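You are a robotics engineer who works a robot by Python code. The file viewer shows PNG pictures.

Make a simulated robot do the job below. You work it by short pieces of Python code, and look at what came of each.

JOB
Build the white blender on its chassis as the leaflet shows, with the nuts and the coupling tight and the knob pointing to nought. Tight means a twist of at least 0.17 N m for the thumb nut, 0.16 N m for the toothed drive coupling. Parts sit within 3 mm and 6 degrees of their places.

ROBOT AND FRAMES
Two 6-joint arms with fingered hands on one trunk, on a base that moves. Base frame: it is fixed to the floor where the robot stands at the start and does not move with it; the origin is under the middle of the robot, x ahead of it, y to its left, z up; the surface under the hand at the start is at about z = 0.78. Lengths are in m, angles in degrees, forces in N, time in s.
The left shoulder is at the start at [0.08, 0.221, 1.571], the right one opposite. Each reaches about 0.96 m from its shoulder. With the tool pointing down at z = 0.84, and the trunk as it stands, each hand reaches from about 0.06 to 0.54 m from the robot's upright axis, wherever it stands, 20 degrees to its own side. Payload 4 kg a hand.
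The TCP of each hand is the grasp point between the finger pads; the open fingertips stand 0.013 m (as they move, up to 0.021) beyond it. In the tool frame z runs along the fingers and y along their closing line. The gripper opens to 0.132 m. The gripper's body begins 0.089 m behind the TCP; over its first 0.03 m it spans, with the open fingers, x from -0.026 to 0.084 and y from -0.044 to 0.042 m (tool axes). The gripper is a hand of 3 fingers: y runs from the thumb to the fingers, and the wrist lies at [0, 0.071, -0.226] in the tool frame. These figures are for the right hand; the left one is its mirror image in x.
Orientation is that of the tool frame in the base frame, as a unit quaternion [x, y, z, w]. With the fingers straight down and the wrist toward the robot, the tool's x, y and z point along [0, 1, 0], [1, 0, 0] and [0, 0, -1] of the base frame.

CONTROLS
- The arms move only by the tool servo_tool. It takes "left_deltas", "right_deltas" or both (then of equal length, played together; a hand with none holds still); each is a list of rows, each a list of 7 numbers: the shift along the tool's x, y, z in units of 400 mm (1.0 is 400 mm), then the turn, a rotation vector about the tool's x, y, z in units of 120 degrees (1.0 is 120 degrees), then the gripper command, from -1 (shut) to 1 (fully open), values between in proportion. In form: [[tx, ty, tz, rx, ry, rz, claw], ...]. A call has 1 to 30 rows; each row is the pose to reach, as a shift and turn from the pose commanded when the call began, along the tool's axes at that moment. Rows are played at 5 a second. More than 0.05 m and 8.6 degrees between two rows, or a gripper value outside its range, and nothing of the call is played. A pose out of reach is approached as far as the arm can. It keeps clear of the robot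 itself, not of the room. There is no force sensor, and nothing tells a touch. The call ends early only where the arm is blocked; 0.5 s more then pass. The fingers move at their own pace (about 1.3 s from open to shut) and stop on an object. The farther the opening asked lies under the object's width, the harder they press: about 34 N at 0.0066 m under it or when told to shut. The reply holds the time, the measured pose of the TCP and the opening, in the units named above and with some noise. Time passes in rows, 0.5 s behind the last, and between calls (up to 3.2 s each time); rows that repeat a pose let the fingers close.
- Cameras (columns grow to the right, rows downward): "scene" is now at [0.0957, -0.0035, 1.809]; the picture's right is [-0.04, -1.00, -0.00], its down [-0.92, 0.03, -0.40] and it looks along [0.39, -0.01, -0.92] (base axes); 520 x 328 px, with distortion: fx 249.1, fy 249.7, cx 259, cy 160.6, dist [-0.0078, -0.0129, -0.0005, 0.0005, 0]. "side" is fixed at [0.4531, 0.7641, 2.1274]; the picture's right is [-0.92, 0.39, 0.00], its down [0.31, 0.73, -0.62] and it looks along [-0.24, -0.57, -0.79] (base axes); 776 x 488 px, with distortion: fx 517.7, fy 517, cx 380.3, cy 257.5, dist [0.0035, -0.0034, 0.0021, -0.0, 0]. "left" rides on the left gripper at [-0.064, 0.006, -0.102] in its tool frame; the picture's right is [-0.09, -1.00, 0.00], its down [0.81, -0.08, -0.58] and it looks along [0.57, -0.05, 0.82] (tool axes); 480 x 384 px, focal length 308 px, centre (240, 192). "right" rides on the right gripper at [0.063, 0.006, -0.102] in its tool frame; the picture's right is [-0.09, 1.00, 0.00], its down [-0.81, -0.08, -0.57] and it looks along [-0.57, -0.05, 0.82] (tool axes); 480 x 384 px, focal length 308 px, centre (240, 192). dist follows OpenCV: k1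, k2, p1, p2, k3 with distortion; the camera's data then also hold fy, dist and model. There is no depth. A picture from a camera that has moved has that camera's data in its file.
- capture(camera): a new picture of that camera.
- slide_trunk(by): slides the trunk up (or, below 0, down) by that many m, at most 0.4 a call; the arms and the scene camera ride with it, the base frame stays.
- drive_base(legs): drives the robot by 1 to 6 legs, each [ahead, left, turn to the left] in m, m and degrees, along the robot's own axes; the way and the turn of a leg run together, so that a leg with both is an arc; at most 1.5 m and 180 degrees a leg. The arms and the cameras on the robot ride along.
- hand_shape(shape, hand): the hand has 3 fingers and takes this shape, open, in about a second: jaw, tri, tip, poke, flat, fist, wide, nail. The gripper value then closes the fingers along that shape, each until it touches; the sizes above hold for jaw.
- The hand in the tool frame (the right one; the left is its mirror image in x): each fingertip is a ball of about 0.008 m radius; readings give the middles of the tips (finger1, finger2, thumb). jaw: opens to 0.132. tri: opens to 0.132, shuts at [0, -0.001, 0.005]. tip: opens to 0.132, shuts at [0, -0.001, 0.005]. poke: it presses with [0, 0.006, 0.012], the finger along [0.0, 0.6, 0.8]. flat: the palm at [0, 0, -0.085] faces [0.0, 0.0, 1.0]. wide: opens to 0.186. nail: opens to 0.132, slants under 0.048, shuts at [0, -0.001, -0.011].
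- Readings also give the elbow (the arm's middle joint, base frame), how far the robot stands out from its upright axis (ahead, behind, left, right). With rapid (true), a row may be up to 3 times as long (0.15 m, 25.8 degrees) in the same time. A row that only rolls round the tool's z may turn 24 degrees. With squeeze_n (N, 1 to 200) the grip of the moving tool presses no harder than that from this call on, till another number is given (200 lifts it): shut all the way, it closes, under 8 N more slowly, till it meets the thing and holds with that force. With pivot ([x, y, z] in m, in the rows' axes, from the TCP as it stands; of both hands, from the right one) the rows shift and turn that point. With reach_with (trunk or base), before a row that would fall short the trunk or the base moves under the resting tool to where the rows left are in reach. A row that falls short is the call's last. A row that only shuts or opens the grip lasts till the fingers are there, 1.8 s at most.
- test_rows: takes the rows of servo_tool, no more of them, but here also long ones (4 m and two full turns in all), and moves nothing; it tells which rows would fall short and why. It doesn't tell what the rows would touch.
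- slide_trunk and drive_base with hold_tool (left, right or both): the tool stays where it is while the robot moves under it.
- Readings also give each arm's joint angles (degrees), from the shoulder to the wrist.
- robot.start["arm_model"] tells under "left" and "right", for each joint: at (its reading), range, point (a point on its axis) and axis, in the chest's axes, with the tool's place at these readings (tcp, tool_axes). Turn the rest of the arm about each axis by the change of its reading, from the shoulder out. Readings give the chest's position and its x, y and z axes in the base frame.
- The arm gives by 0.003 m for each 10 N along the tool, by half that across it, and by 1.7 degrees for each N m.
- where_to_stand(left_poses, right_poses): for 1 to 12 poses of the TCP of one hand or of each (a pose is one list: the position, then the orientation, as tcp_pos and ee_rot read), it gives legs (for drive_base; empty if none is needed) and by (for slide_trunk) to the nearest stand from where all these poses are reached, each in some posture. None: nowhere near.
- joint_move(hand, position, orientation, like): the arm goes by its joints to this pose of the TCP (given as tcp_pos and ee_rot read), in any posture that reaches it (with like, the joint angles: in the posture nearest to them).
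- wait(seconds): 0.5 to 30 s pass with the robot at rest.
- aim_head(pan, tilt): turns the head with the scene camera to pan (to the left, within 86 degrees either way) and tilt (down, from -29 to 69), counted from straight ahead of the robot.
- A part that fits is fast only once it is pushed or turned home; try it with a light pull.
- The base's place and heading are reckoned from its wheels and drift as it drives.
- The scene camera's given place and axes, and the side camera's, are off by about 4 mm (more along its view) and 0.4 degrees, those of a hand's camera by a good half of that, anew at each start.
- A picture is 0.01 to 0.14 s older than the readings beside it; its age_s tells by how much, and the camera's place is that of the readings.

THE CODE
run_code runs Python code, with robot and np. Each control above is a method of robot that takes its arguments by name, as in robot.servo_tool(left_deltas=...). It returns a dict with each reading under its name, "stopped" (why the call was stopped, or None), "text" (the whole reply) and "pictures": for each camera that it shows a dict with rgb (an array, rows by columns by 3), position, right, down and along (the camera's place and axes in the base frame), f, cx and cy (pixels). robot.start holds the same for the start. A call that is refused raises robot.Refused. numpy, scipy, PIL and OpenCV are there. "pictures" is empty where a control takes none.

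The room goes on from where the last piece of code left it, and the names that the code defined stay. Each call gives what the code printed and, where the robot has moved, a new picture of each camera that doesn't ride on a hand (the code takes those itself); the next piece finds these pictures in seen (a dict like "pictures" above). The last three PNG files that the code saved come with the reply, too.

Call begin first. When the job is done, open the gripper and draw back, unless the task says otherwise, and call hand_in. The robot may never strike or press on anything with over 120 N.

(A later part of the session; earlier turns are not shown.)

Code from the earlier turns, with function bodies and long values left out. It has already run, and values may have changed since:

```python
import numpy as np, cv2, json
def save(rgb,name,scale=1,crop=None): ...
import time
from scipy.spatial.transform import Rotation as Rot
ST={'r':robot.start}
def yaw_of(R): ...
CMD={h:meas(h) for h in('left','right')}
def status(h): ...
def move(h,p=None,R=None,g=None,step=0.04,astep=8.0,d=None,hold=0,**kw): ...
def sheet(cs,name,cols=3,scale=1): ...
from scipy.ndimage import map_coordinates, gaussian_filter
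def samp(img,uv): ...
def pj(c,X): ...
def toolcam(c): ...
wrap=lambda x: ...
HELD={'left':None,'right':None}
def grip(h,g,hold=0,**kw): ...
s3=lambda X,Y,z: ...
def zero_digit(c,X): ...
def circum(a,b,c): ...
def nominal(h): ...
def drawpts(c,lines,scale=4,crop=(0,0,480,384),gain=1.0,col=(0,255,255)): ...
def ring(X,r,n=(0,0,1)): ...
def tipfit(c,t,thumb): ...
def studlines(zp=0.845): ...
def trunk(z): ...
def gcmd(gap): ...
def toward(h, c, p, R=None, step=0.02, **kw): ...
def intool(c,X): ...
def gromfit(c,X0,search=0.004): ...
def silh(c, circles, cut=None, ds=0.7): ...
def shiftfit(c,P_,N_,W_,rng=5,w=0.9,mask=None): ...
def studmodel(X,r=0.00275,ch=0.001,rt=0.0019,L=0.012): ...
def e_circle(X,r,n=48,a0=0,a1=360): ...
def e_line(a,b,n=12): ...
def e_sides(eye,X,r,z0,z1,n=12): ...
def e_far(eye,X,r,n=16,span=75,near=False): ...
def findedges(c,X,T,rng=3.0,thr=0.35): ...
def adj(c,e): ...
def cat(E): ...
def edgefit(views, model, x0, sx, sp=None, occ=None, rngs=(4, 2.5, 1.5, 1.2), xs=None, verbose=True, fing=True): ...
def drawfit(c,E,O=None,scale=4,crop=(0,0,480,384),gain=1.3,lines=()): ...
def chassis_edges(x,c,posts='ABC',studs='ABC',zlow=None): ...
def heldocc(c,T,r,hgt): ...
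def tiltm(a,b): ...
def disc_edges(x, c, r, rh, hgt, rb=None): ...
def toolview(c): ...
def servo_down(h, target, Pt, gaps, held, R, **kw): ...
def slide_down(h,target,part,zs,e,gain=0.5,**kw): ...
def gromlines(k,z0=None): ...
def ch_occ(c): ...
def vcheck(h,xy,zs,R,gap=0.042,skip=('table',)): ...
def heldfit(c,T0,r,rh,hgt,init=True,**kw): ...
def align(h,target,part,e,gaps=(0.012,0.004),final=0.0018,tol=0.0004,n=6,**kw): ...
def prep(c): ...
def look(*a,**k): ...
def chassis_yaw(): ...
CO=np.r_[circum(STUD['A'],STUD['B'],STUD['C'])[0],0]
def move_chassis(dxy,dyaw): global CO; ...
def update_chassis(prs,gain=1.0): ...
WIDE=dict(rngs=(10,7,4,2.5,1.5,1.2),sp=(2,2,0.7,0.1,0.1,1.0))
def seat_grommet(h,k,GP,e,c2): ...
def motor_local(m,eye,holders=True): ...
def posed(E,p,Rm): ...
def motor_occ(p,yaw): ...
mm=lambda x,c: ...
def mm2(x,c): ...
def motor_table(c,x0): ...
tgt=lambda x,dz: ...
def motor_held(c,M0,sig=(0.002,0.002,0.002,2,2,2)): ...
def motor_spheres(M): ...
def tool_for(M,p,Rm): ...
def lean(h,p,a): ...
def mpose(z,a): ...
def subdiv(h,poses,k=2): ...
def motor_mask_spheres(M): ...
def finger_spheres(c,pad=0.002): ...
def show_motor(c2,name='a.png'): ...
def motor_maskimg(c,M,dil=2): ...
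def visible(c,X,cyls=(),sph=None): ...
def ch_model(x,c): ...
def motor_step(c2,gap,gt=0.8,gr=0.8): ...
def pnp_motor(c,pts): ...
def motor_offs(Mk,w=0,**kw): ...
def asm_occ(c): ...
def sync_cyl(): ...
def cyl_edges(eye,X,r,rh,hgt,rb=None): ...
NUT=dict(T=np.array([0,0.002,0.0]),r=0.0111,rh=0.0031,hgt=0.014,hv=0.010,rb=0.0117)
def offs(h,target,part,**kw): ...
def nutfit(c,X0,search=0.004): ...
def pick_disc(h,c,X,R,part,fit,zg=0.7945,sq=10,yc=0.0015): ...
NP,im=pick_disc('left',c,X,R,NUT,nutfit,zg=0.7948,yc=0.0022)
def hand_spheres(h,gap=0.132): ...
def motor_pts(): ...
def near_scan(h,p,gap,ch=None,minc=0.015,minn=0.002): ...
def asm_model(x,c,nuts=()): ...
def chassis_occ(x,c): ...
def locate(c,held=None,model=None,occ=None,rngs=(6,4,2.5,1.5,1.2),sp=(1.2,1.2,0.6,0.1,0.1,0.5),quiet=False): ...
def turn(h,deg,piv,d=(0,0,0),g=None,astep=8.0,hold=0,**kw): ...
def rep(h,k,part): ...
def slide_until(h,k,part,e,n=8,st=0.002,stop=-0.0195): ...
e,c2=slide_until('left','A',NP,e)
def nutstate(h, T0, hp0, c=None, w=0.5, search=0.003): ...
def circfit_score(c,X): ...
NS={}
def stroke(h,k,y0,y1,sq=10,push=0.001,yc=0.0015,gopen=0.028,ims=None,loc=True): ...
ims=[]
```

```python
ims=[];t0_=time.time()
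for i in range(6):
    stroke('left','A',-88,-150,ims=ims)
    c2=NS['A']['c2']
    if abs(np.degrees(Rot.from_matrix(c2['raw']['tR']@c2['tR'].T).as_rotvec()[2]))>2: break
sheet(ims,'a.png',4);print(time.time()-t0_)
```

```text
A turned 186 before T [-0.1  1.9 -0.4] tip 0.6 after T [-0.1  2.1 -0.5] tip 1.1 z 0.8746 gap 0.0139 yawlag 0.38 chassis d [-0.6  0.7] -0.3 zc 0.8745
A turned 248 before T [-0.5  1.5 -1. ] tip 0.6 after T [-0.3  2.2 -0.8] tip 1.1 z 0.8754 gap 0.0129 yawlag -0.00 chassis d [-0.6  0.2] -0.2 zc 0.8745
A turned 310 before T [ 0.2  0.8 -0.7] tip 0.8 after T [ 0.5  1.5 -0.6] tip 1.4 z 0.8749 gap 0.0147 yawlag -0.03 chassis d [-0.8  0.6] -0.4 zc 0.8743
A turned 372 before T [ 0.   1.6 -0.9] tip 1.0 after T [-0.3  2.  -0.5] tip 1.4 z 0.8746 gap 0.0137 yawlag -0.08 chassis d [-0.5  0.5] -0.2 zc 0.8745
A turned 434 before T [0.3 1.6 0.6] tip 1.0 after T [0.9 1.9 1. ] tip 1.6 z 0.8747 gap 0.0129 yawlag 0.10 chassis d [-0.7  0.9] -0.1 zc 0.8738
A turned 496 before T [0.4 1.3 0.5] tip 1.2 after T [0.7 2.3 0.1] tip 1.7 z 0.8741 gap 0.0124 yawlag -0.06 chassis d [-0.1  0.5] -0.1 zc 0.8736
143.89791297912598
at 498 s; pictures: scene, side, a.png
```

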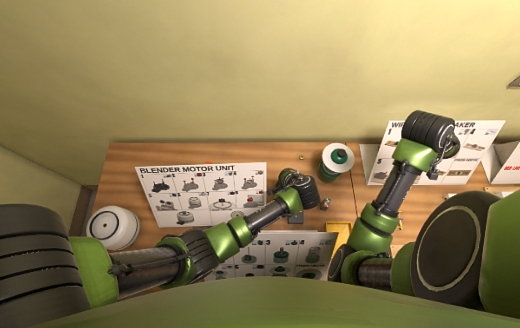

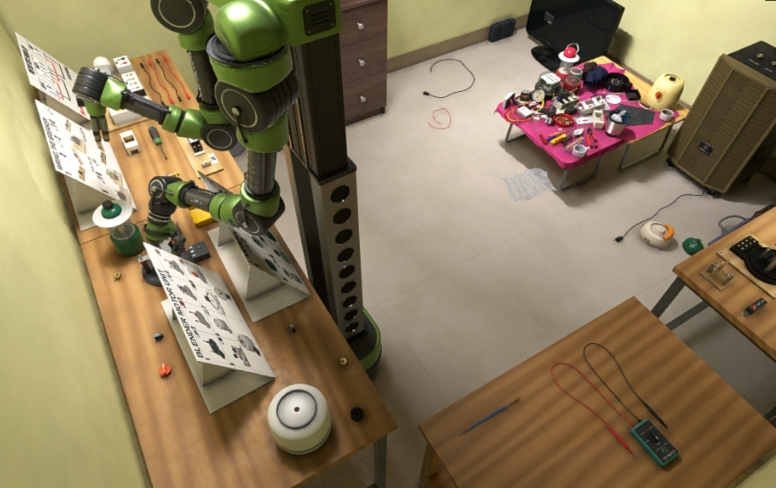

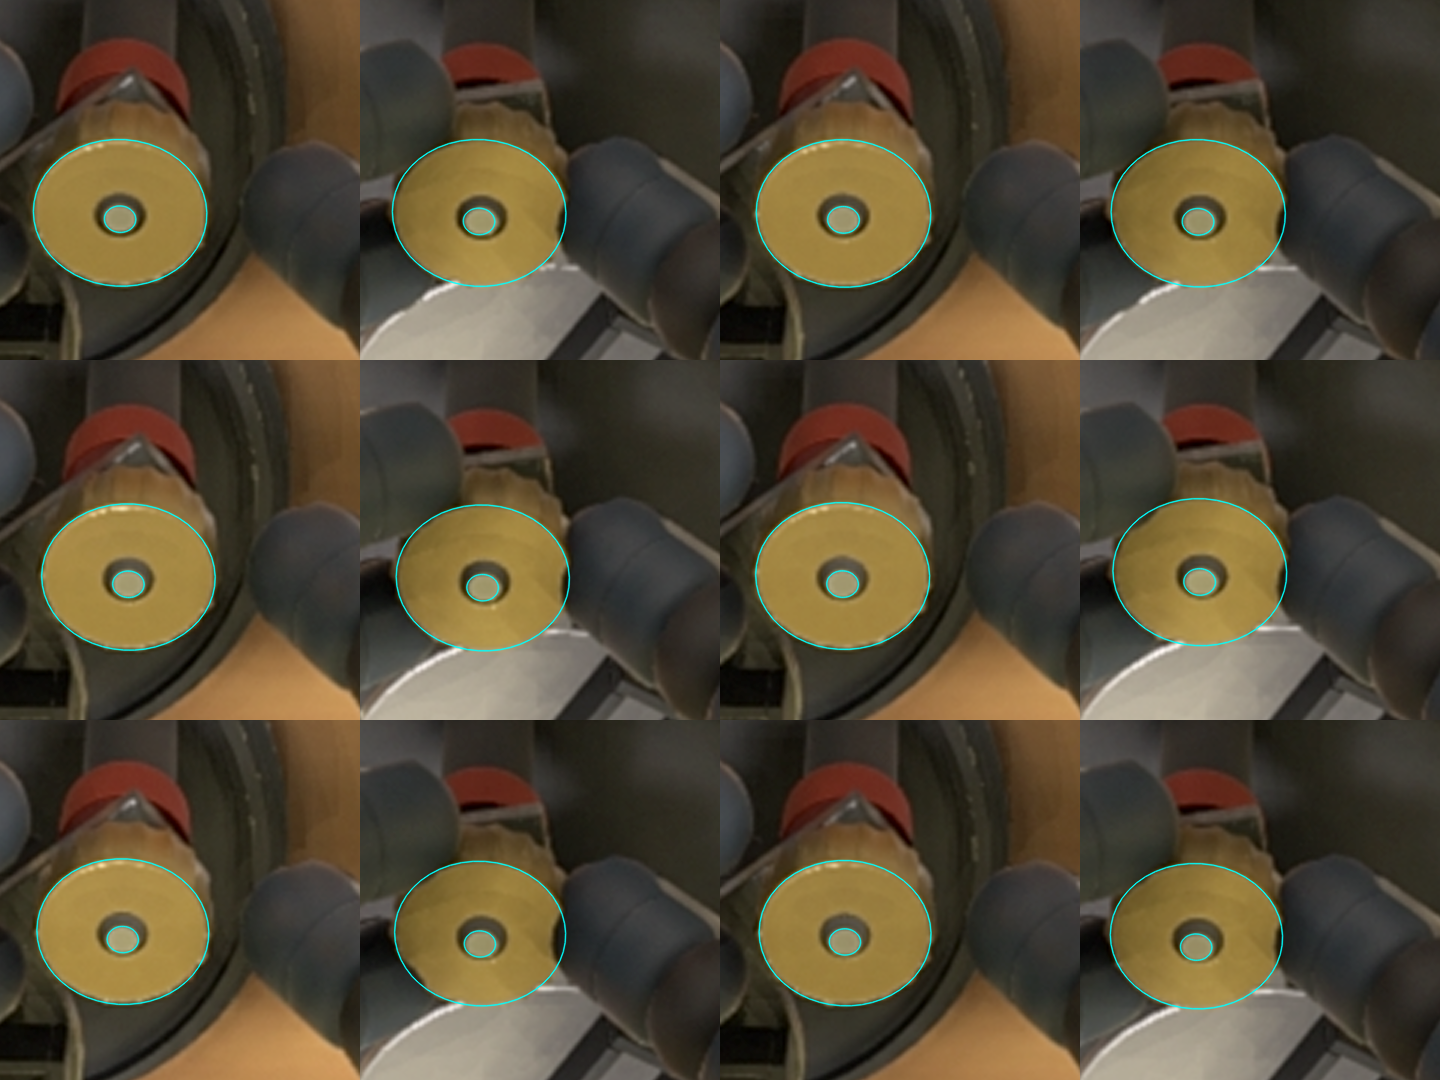

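```python
def chdelta(c2): c=c2['raw'];X=np.r_[CO[:2],0.85];return (c['tp']+c['tR']@(c2['tR'].T@(X-c2['tp']))-X)[:2],np.degrees(Rot.from_matrix(c['tR']@c2['tR'].T).as_rotvec()[2])
def patch(c,box):
    return gaussian_filter(c['rgb'][box[1]:box[3],box[0]:box[2]].astype(float),(0.7,0.7,0))
def knurl(c,T,n=72):
    # brightness round the visible flank of the nut, by angle in the tool frame
    tc=toolcam(c);s=1 if c['h']=='right' else -1;a=np.radians(np.linspace(-10,62,n+1)[:-1]);U=np.c_[s*np.cos(a),-np.sin(a),0*a]
    v=np.mean([samp(c['rgb'],pj(tc,T+U*r+[0,0,z])).sum(-1) for r,z in((0.0117,0.004),(0.0117,0.006),(0.0117,0.008))],0);return v
def stroke(h,k,y0,y1,sq=10,push=0.001,yc=0.0015,gopen=0.028,ims=None,parts=1,stopdeg=1.5,gain=0.7):
    S=NS[k];pv=np.array([0,yc,0])
    grip(h,gcmd(gopen));turn(h,wrap(y0-yaw_of(CMD[h][1])),pv,d=(0,0,S.get('push',0)))
    for i in range(3):
        T,hp,c,im=nutstate(h,[0,yc,S.get('tz',0)],S['hp'],w=0 if i==0 else 0.5);e=T-[0,yc,-0.0005];S['tz']=T[2]
        if np.linalg.norm(e[:2])<0.001 and abs(e[2])<0.0012: break
        move(h,d=CMD[h][1]@(gain*e),verbose=False);S['tz']=T[2]-gain*e[2]
    S['hp']=hp;grip(h,-1,hold=1,squeeze_n=sq);S['push']=push;T2=T;stop=False;s=''
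    for j in range(parts):
        turn(h,(y1-y0)/parts,np.r_[T[:2],0],d=(0,0,-push if j==0 else 0));S['n']=S.get('n',0)+abs(y1-y0)/parts
        T2,hp2,c,im2=nutstate(h,T2,hp,w=0);c2=locate(c,(T2,0.0117,0.014),quiet=True,rngs=(12,8,4,2),sp=(3,3,0.7,0.1,0.1,2.0));S['c2']=c2;d,dy=chdelta(c2);nok=c2['O'][2].sum();S.setdefault('nok',nok)
        s+=f" | {np.round(d*1000,1)} {dy:.1f} n{nok}"
        if abs(dy)>stopdeg or np.linalg.norm(d)>0.003 or nok<60: stop=True;break
    S['hp']=hp2;S['tz']=T2[2]-push
    print(f"{k} {S['n']:.0f} T {np.round(T*1000,1)} tip {hp*1000:.1f}>{hp2*1000:.1f} zc {(c2['tp']+c2['tR']@T2)[2]:.4f} gap {ST['r'][h+'_finger_gap']}"+s)
    if ims is not None: ims+=[im,im2]
    return stop
ims=[];t0_=time.time()
for i in range(8):
    if stroke('left','A',-88,-150,sq=5,ims=ims,parts=2,push=0.0005): break
sheet(ims[-8:],'a.png',4);print(time.time()-t0_)
```

```text
A 558 T [ 0.2  1.8 -0.3] tip 1.5>1.9 zc 0.8737 gap 0.0143 | [-1.6  0.2] -0.2 n255 | [-0.2  0.4] -0.1 n210
A 620 T [-0.3  1.  -0.1] tip 1.6>2.0 zc 0.8737 gap 0.0128 | [-1.5 -0.4] -0.1 n253 | [-0.1  0.8] -0.0 n203
A 682 T [ 0.8  1.  -0.6] tip 1.8>2.1 zc 0.8735 gap 0.0153 | [-1.1  0. ] -0.1 n246 | [-0.9  0.6] -0.1 n207
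A 744 T [ 0.7  1.9 -0.5] tip 2.0>2.5 zc 0.8730 gap 0.0131 | [-2.2  0.4] -0.1 n252 | [-0.7 -0.2] -0.1 n207
A 806 T [-0.4  2.1 -0.9] tip 2.1>2.5 zc 0.8733 gap 0.0152 | [-1.   0.1] -0.2 n258 | [-0.5  0.4] -0.1 n202
A 868 T [-0.5  1.5 -0.6] tip 2.3>2.6 zc 0.8729 gap 0.0136 | [-1.9  0.7] -0.0 n259 | [-0.7 -0.3] -0.1 n212
A 930 T [-0.3  1.6 -0.5] tip 2.5>2.8 zc 0.8727 gap 0.0153 | [-1.4 -0.7] -0.2 n259 | [-0.4 -0.4] -0.1 n212
A 992 T [-0.3  0.8 -0.4] tip 2.7>3.3 zc 0.8734 gap 0.0162 | [-0.5 -0.2] -0.1 n256 | [-0.4  0.5] -0.1 n210
219.33780717849731
at 560 s; pictures: scene, side, a.png
```

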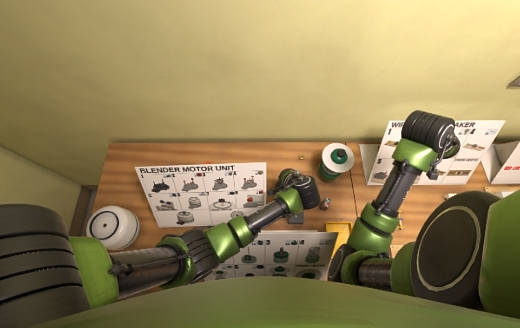

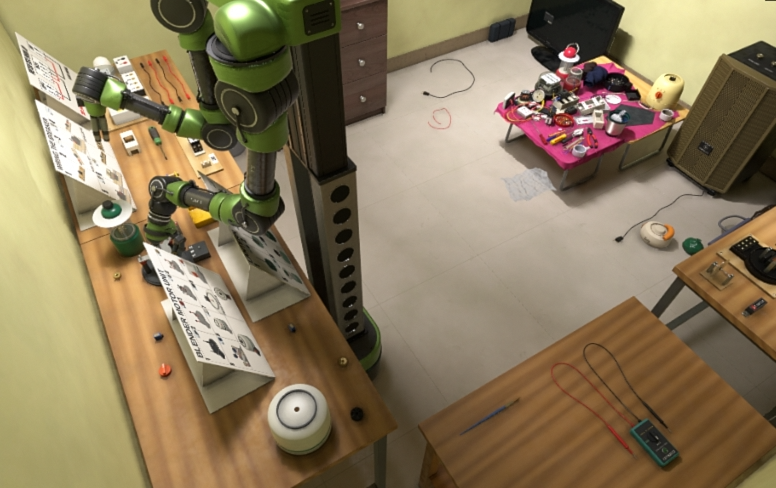

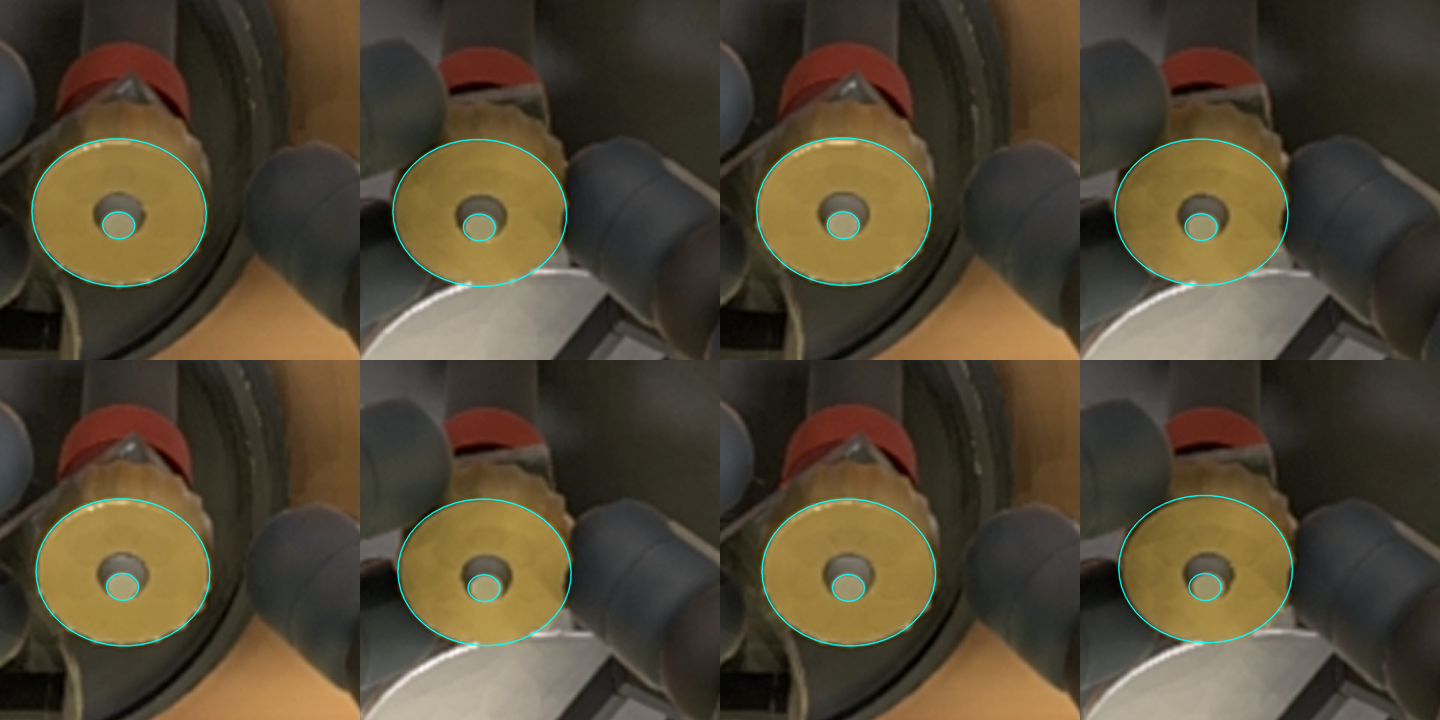

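```python
import inspect
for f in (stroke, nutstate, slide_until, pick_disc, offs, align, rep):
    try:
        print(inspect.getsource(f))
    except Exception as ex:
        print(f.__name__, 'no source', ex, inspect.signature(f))
print(NS)
status()
```

```text
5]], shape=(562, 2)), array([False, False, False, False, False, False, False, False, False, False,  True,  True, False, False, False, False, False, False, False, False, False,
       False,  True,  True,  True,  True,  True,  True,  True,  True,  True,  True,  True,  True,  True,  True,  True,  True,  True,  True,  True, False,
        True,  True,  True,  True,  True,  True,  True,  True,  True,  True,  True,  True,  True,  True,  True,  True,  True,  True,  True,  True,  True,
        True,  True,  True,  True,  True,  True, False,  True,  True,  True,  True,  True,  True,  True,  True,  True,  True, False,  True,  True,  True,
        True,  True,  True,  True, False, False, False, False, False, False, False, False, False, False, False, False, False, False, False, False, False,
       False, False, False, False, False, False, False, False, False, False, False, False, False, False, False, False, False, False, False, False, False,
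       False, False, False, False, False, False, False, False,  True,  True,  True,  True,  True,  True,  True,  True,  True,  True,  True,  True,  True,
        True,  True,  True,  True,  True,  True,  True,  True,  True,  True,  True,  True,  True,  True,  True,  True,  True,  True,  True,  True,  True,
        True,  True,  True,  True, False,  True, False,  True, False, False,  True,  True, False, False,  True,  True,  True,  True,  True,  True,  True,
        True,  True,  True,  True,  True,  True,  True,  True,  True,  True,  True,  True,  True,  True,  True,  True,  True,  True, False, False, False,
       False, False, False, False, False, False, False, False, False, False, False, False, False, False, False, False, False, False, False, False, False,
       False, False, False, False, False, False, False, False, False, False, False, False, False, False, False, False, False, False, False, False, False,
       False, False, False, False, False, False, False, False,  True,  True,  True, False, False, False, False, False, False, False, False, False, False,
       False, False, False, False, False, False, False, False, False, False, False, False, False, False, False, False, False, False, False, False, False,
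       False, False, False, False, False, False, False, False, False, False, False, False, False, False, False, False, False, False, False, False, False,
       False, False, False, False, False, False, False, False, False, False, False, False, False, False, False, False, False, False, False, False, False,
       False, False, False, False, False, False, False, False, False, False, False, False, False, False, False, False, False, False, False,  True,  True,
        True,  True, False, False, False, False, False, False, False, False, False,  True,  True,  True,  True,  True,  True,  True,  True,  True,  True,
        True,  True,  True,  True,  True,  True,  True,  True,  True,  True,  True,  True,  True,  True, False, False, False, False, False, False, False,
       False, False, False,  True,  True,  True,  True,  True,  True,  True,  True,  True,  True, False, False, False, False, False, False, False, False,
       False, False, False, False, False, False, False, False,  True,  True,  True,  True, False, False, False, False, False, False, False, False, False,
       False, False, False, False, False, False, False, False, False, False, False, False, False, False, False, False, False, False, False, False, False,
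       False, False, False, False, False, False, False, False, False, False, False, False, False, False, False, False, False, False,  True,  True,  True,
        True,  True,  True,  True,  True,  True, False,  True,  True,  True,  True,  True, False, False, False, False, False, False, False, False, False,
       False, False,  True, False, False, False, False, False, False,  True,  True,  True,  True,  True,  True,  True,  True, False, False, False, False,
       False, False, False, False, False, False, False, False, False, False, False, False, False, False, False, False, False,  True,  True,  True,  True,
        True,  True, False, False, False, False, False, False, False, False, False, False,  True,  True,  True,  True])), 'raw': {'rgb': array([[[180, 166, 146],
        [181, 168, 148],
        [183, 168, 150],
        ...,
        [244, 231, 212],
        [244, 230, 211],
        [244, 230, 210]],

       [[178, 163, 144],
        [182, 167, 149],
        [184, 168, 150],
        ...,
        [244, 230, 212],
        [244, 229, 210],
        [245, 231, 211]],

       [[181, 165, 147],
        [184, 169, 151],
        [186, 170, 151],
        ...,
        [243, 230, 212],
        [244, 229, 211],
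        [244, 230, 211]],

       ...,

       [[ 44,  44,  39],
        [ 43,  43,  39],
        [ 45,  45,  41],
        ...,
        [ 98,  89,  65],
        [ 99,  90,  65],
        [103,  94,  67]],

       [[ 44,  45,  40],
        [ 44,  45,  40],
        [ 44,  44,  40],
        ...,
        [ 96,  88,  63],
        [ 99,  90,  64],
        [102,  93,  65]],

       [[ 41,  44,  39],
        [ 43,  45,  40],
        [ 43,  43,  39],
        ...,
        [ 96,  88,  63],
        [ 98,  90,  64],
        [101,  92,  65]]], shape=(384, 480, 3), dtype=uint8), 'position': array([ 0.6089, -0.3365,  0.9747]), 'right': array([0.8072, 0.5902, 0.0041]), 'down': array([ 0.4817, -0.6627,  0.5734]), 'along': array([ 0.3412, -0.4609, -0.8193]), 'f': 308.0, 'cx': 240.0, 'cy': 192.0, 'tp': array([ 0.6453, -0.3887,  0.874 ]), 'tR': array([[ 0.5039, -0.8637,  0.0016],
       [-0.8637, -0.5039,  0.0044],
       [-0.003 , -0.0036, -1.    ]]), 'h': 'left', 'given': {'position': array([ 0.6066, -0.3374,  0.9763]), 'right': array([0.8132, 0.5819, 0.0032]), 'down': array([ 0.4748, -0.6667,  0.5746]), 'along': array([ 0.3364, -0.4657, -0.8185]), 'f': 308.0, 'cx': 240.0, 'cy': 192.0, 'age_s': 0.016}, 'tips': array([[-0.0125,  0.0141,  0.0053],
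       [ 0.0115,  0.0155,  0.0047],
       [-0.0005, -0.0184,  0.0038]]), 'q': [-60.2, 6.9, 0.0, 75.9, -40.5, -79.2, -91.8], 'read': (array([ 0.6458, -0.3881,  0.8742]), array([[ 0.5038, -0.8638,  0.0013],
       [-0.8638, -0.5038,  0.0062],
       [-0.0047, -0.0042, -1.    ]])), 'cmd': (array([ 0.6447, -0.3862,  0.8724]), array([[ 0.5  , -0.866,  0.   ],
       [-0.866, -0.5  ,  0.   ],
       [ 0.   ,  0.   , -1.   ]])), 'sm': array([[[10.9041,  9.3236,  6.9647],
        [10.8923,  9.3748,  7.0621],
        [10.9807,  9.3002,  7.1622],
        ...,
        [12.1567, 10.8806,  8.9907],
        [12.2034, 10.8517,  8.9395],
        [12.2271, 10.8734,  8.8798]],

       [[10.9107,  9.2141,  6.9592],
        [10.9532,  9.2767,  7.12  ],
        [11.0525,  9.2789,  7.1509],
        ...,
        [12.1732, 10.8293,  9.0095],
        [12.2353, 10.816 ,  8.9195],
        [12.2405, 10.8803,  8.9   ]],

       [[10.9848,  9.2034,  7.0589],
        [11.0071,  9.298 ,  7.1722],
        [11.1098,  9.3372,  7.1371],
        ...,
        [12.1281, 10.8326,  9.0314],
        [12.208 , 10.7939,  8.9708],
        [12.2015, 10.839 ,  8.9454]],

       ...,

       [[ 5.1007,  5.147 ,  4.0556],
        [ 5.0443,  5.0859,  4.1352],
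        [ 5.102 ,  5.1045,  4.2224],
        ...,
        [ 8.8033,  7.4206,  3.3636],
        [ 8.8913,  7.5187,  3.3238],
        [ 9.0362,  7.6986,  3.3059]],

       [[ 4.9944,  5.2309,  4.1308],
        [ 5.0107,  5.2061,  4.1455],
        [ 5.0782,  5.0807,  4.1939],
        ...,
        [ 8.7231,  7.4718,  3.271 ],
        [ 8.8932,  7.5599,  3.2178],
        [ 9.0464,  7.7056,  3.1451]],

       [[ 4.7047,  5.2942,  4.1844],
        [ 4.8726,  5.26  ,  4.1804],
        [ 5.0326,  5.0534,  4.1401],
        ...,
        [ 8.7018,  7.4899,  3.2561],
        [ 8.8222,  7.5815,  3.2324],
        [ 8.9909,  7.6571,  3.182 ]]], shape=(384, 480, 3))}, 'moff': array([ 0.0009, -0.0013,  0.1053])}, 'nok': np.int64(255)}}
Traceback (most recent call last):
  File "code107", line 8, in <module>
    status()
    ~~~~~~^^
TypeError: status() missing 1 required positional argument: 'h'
at 560 s; pictures: none, as the robot has not moved
```

```python
ims=[]
for i in range(2):
    st=stroke('left','A',-88,-150,sq=5,parts=2,push=0.0005,ims=ims)
    if st: print('stop');break
print(type(ims[0]))
sheet(ims,'a.png',cols=2)
```

```text
A 1054 T [0.2 1.8 0.2] tip 2.8>3.2 zc 0.8726 gap 0.0142 | [-1.9  0.2] -0.1 n256 | [-1.1 -0.4] -0.1 n207
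A 1116 T [-0.7  2.   0.2] tip 2.9>3.3 zc 0.8727 gap 0.0159 | [-2.  -0.1] -0.1 n255 | [-0.7  0.1] -0.1 n207
<class 'numpy.ndarray'>
at 576 s; pictures: scene, side, a.png
```

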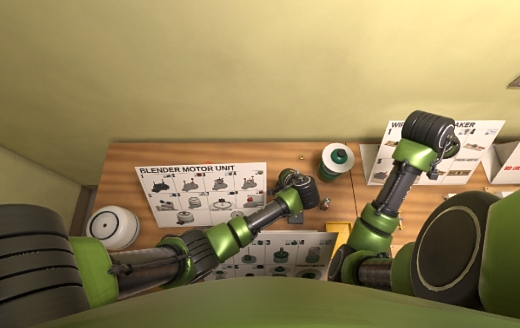

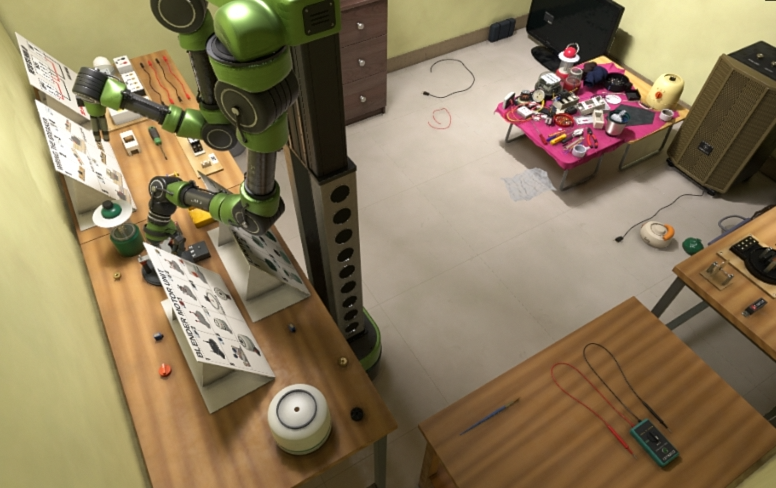

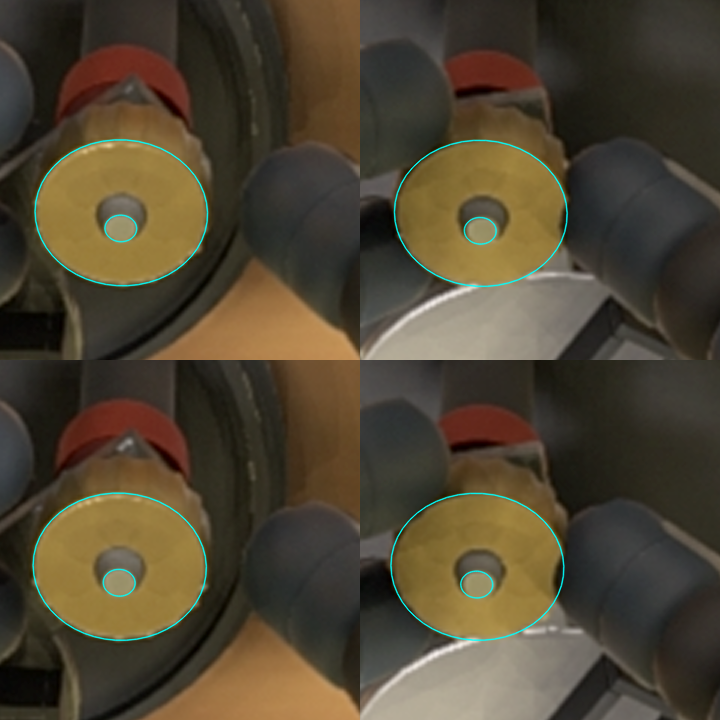

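```python
def unwrap_nut(c,T,r=0.0117,z0=0.0008,z1=0.009,a0=-75,a1=75,n=300,m=24):
    # side wall of a nut held at tool point T (top centre), facing the camera; tool z points down
    h=c['h']; 
    camt=c['tR'].T@(c['position']-c['tp']); base=np.degrees(np.arctan2(camt[1]-T[1],camt[0]-T[0]))
    A=np.radians(np.linspace(a0,a1,n)+base); Z=np.linspace(z0,z1,m)
    P=np.stack([T[0]+r*np.cos(A)[None,:]+0*Z[:,None],T[1]+r*np.sin(A)[None,:]+0*Z[:,None],T[2]+Z[:,None]+0*A[None,:]],-1).reshape(-1,3)
    W=c['tp']+P@c['tR'].T
    D=W-c['position']; u=c['cx']+c['f']*(D@c['right'])/(D@c['along']); v=c['cy']+c['f']*(D@c['down'])/(D@c['along'])
    import cv2
    return cv2.remap(c['rgb'],u.reshape(m,n).astype(np.float32),v.reshape(m,n).astype(np.float32),cv2.INTER_CUBIC)
h='left';k='A';S=NS[k];pv=np.array([0,0.0015,0])
grip(h,gcmd(0.028));turn(h,wrap(-88-yaw_of(CMD[h][1])),pv,d=(0,0,S.get('push',0)))
T,hp,c,im=nutstate(h,[0,0.0015,S['tz']],S['hp'],w=0.5);print(T,hp)
grip(h,-1,hold=1,squeeze_n=5)
U=[];tl=[]
for j in range(6):
    if j: turn(h,-6,np.r_[T[:2],0]);S['n']+=6
    T2,hp2,c,im2=nutstate(h,T,hp,w=0.5);U.append(unwrap_nut(c,T2));tl.append(im2)
S['push']=0
import cv2
UU=np.vstack(U).astype(float);UU=(UU-UU.mean())*3+128
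save(np.clip(UU,0,255).astype(np.uint8),'u.png',scale=3)
sheet(tl,'a.png',cols=3)
```

```text
[-0.0022 -0.0001  0.0007] 0.0024999999999999827
at 588 s; pictures: scene, side, u.png, a.png
```

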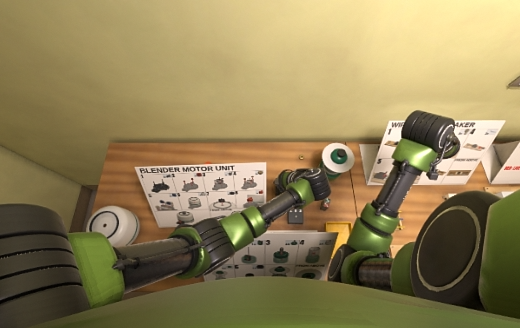

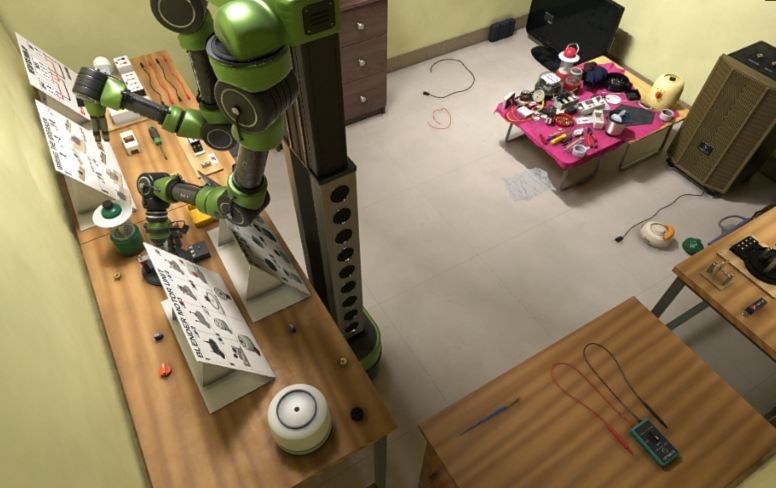

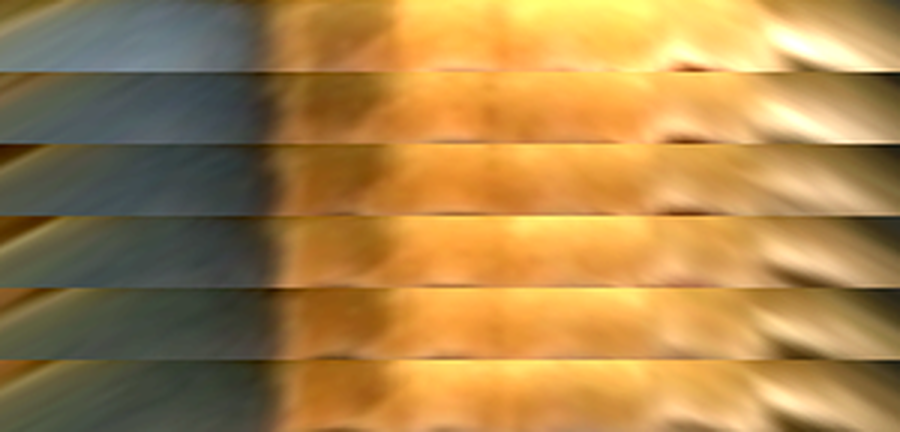

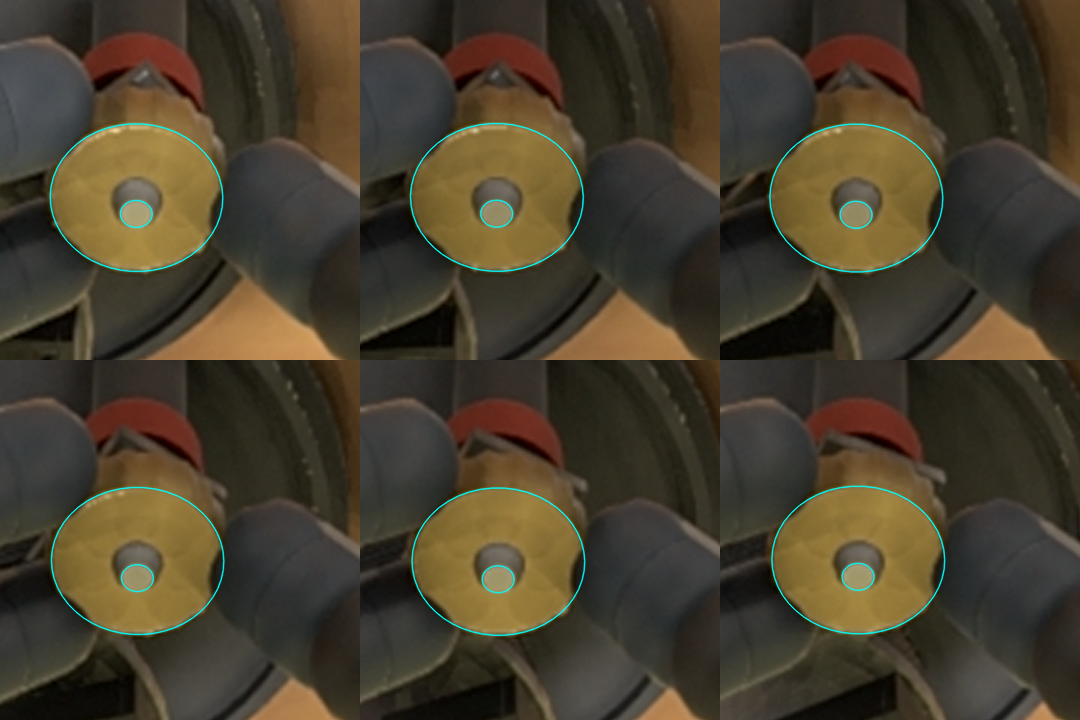

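```python
def kn(c,T):
    u=unwrap_nut(c,T,a0=-25,a1=70,n=190,m=20,z0=0.001,z1=0.0105).astype(float).mean(2)
    u=u-u.mean();return np.clip(u/(u.std()+1e-6)*45+128,0,255).astype(np.uint8)
def stroke(h,k,y0,y1,sq=10,push=0.001,yc=0.0015,gopen=0.028,ims=None,parts=1,stopdeg=1.5,gain=0.7,U=None):
    S=NS[k];pv=np.array([0,yc,0])
    grip(h,gcmd(gopen));turn(h,wrap(y0-yaw_of(CMD[h][1])),pv,d=(0,0,S.get('push',0)))
    for i in range(3):
        T,hp,c,im=nutstate(h,[0,yc,S.get('tz',0)],S['hp'],w=0 if i==0 else 0.5);e=T-[0,yc,-0.0005];S['tz']=T[2]
        if np.linalg.norm(e[:2])<0.001 and abs(e[2])<0.0012: break
        move(h,d=CMD[h][1]@(gain*e),verbose=False);S['tz']=T[2]-gain*e[2]
    S['hp']=hp;grip(h,-1,hold=1,squeeze_n=sq);S['push']=push;T2=T;stop=False;s=''
    us=[]
    if U is not None:
        T2,_,c,_=nutstate(h,T,hp,w=0);us.append(kn(c,T2))
    for j in range(parts):
        turn(h,(y1-y0)/parts,np.r_[T[:2],0],d=(0,0,-push if j==0 else 0));S['n']=S.get('n',0)+abs(y1-y0)/parts
        T2,hp2,c,im2=nutstate(h,T2,hp,w=0);us.append(kn(c,T2));c2=locate(c,(T2,0.0117,0.014),quiet=True,rngs=(12,8,4,2),sp=(3,3,0.7,0.1,0.1,2.0));d,dy=chdelta(c2);nok=c2['O'][2].sum();S.setdefault('nok',nok);LAST['c2']=c2
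        s+=f" | {np.round(d*1000,1)} {dy:.1f} n{nok}"
        if abs(dy)>stopdeg or np.linalg.norm(d)>0.0035 or nok<60: stop=True;break
    S['hp']=hp2;S['tz']=T2[2]-push
    print(f"{k} {S['n']:.0f} T {np.round(T*1000,1)} tip {hp*1000:.1f}>{hp2*1000:.1f} zc {(c2['tp']+c2['tR']@T2)[2]:.4f} gap {ST['r'][h+'_finger_gap']}"+s)
    if ims is not None: ims+=[im,im2]
    if U is not None:
        while len(us)<parts+1: us.append(us[0]*0)
        U.append(np.vstack(us))
    return stop
LAST={};NS['A'].pop('c2',None)
def saveU(U):
    a=np.hstack([np.pad(u,((0,0),(0,6))) for u in U]);save(np.dstack([a]*3),'u.png',scale=1.5 if len(U)>2 else 2)
U=[];ims=[]
for i in range(4):
    st=stroke('left','A',-88,-150,sq=5,parts=2,push=0.0005,ims=ims,U=U)
    if st: print('stop');break
saveU(U)
```

```text
A 1208 T [ 0.1  1.8 -0.7] tip 3.3>3.4 zc 0.8721 gap 0.015 | [-1.1  0.4] -0.1 n252 | [-0.3  0.2] -0.1 n213
A 1270 T [-0.1  2.  -0.1] tip 3.5>3.7 zc 0.8722 gap 0.014 | [-0.9  0.4] -0.2 n257 | [-0.3  0.3] -0.1 n196
A 1332 T [-0.4  1.6 -0.7] tip 3.5>3.9 zc 0.8720 gap 0.0127 | [-1.4  0.3] -0.1 n258 | [-0.5 -0.1] -0.2 n205
A 1394 T [-0.3  2.4 -0.6] tip 3.7>3.8 zc 0.8724 gap 0.0153 | [-1.1  0.1] -0.0 n260 | [-1.2 -0.4] -0.2 n206
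at 621 s; pictures: scene, side, u.png
```

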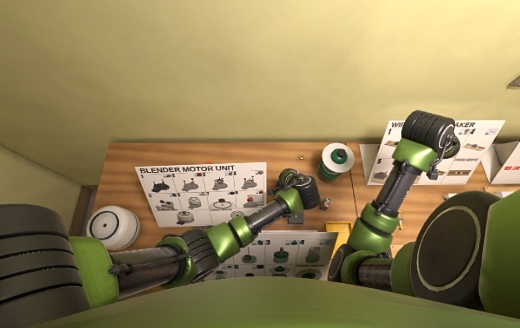

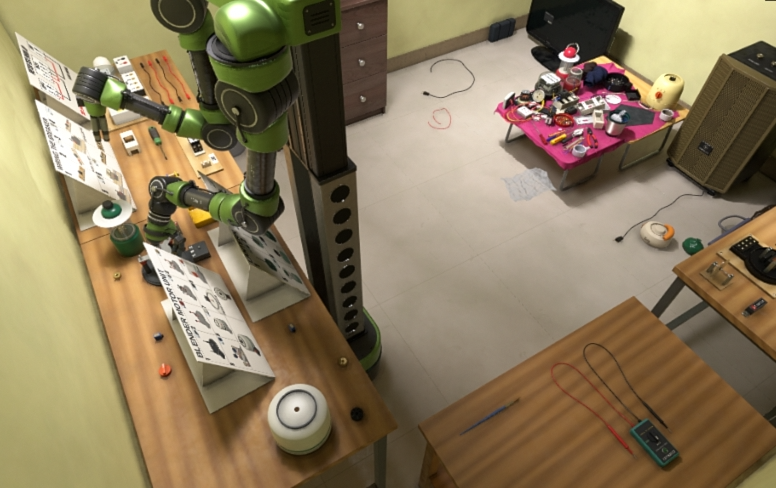

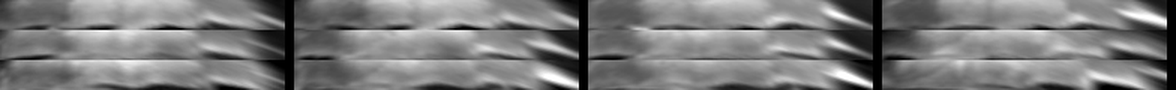

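```python
U=[];ims=[]
st=stroke('left','A',-88,-118,sq=5,parts=6,push=0.0005,ims=ims,U=U)
a=U[0];save(np.dstack([a]*3),'u.png',scale=4)
sheet(ims,'a.png',cols=2)
```

```text
A 1424 T [ 0.7  1.3 -0.4] tip 4.0>4.0 zc 0.8722 gap 0.0141 | [-0.8  0.7] -0.0 n239 | [-1.2 -0.5] -0.2 n257 | [-1.3 -0.3] -0.2 n258 | [-1.  -0.1] -0.2 n260 | [-1.8 -0.2] -0.1 n260 | [-1.3 -0.3] -0.1 n255
at 631 s; pictures: scene, side, u.png, a.png
```

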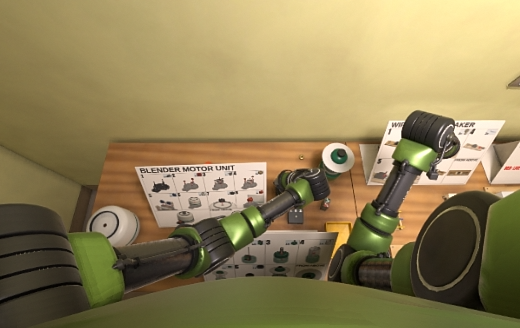

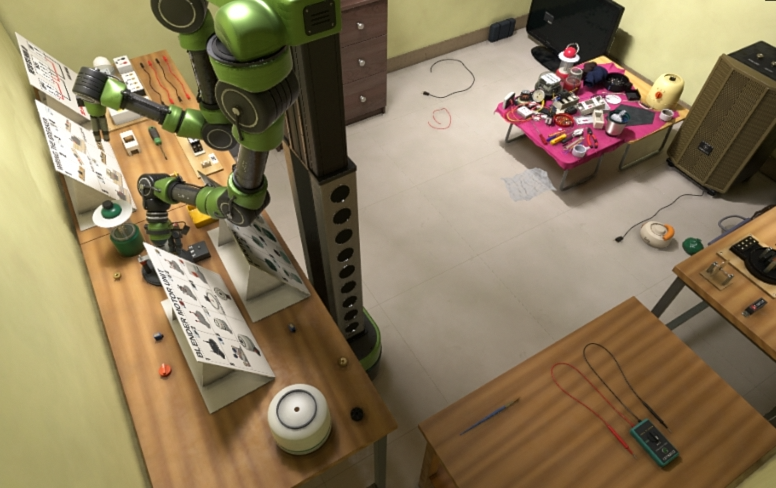

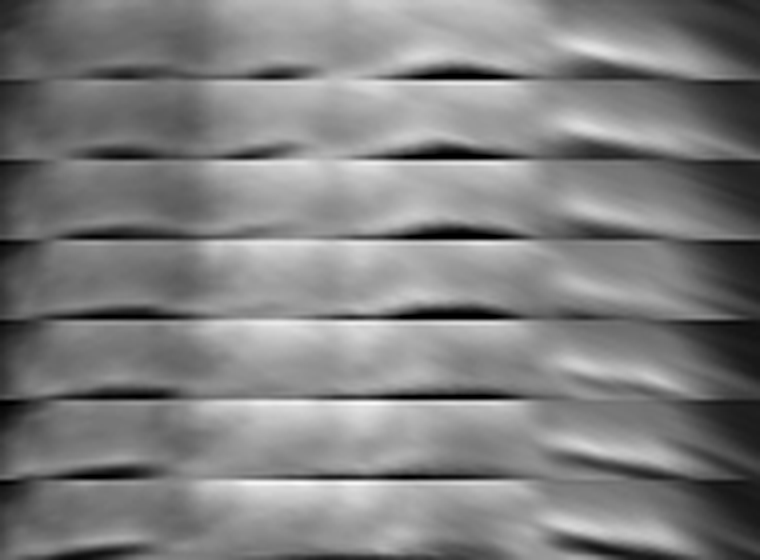

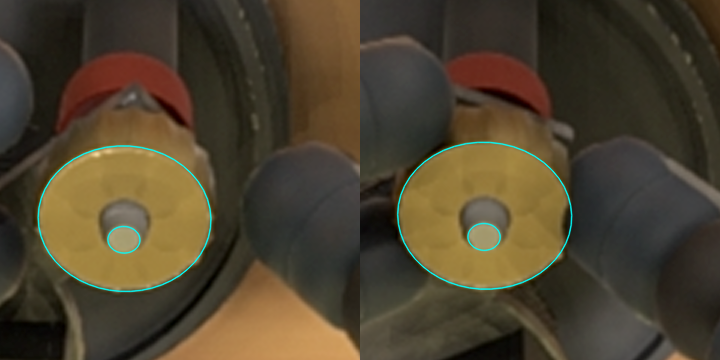

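```python
U=[];ims=[]
for i in range(4):
    st=stroke('left','A',-88,-150,sq=5,parts=4,push=0.0005,ims=ims,U=U)
    if st: print('stop');break
saveU(U)
```

```text
A 1486 T [ 0.3  1.2 -0.8] tip 3.8>4.3 zc 0.8718 gap 0.013 | [-1.2 -0.2] -0.0 n262 | [-1.5  0.1] -0.2 n257 | [-1.5 -0.2] -0.2 n248 | [-0.5 -0.3] -0.1 n210
A 1548 T [-0.3  2.   0.1] tip 4.1>4.2 zc 0.8715 gap 0.0155 | [-1.7 -0.6] -0.1 n262 | [-1.6  0.1] -0.1 n255 | [-1.9  0.1] -0.3 n250 | [-1.1  0.2] -0.2 n205
A 1610 T [ 0.1  0.6 -0. ] tip 4.0>4.1 zc 0.8716 gap 0.0166 | [-1.9  0.2] -0.1 n258 | [-1.6  0.3] -0.2 n256 | [-1.4  0.6] -0.3 n246 | [-1.1  0.6] -0.2 n212
A 1672 T [-0.2  0.8  0.2] tip 4.1>4.3 zc 0.8718 gap 0.0165 | [-1.9  0.8] -0.2 n262 | [-2. -0.] -0.2 n257 | [-1.5 -0.2] -0.3 n247 | [-0.9 -1. ] -0.1 n202
at 665 s; pictures: scene, side, u.png
```

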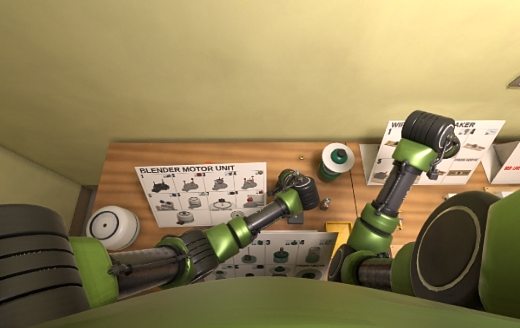

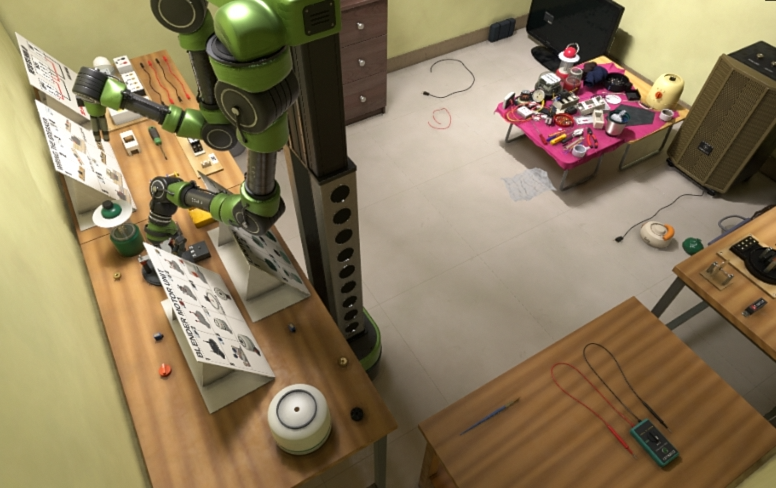

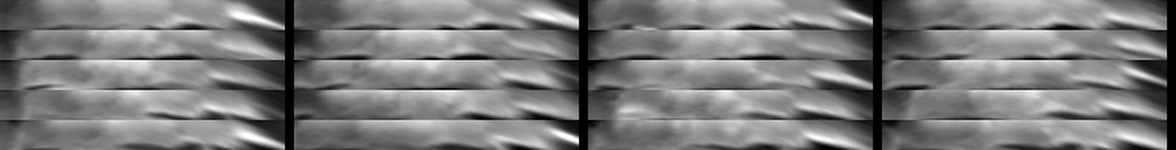

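```python
U=[];ims=[]
st=stroke('left','A',-88,-118,sq=5,parts=6,push=0.0005,ims=ims,U=U)
a=U[0];save(np.dstack([a]*3),'u.png',scale=4)
sheet(ims,'a.png',cols=2)
```

```text
A 1702 T [ 0.7  2.1 -0.4] tip 4.1>4.2 zc 0.8718 gap 0.0144 | [-1.2  0.4] -0.0 n238 | [-1.5  0. ] -0.1 n259 | [-1.2  0.4] -0.1 n265 | [-2.   0.3] -0.2 n262 | [-2.1 -0.1] -0.2 n263 | [-1.9  0.7] -0.2 n258
at 673 s; pictures: scene, side, u.png, a.png
```

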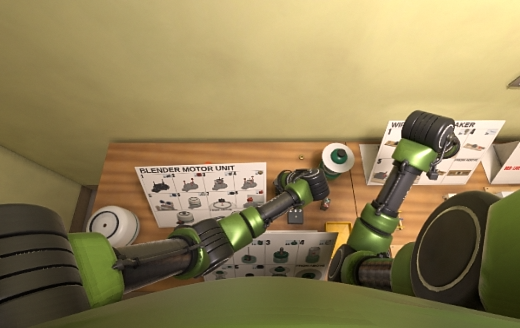

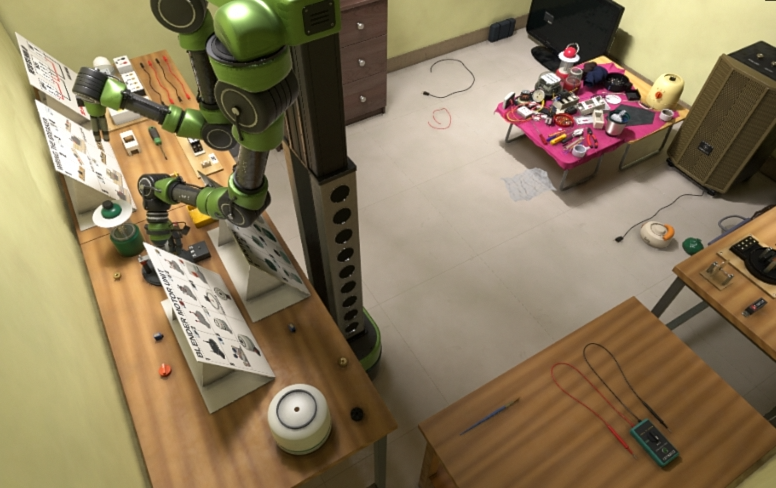

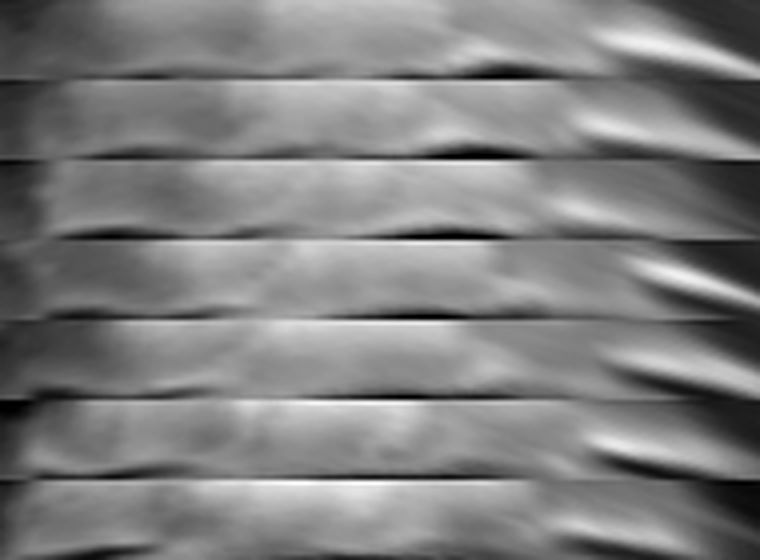

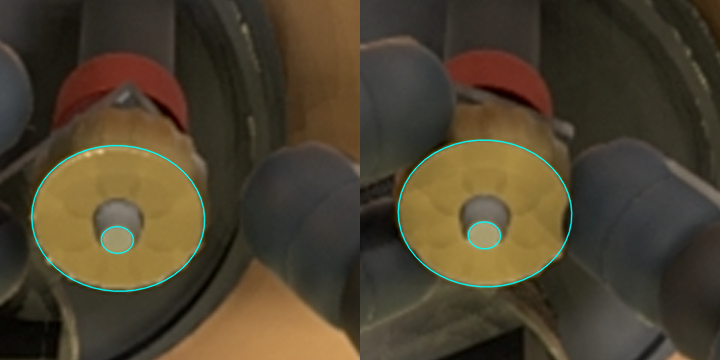

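```python
h='left'
grip(h,gcmd(0.032));HELD['left']=None
T,hp,c,im=nutstate(h,[0,0.0015,NS['A']['tz']],NS['A']['hp'],w=0.5)
c2=locate(c,(T,0.0117,0.014),quiet=True,rngs=(12,8,4,2),sp=(3,3,0.7,0.1,0.1,2.0));print(chdelta(c2))
move(h,d=(0,0,0.06),step=0.015)
print(NUT, {k:(v if not hasattr(v,'keys') else '..') for k,v in NP.items()})
```

```text
(array([-0.0024,  0.0004]), np.float64(-0.17105355915180717))
left t=676.3 p=[ 0.6427 -0.3883  0.9322] yaw=-118.0 err_mm=[-0.3 -3.7  1.4] rot_err=[-0.1  0.  -0. ] gap=0.032 q=[-59.7, 11.2, 0.0, 80.2, -37.8, -105.5, -72.9]
{'T': array([0.   , 0.002, 0.   ]), 'r': 0.0111, 'rh': 0.0031, 'hgt': 0.014, 'hv': 0.01, 'rb': 0.0117} {'T': array([ 0.    ,  0.0003, -0.    ]), 'r': 0.0111, 'rh': 0.0031, 'hgt': 0.014, 'hv': 0.01, 'rb': 0.0117, 'init': False}
at 676 s; pictures: scene, side
```

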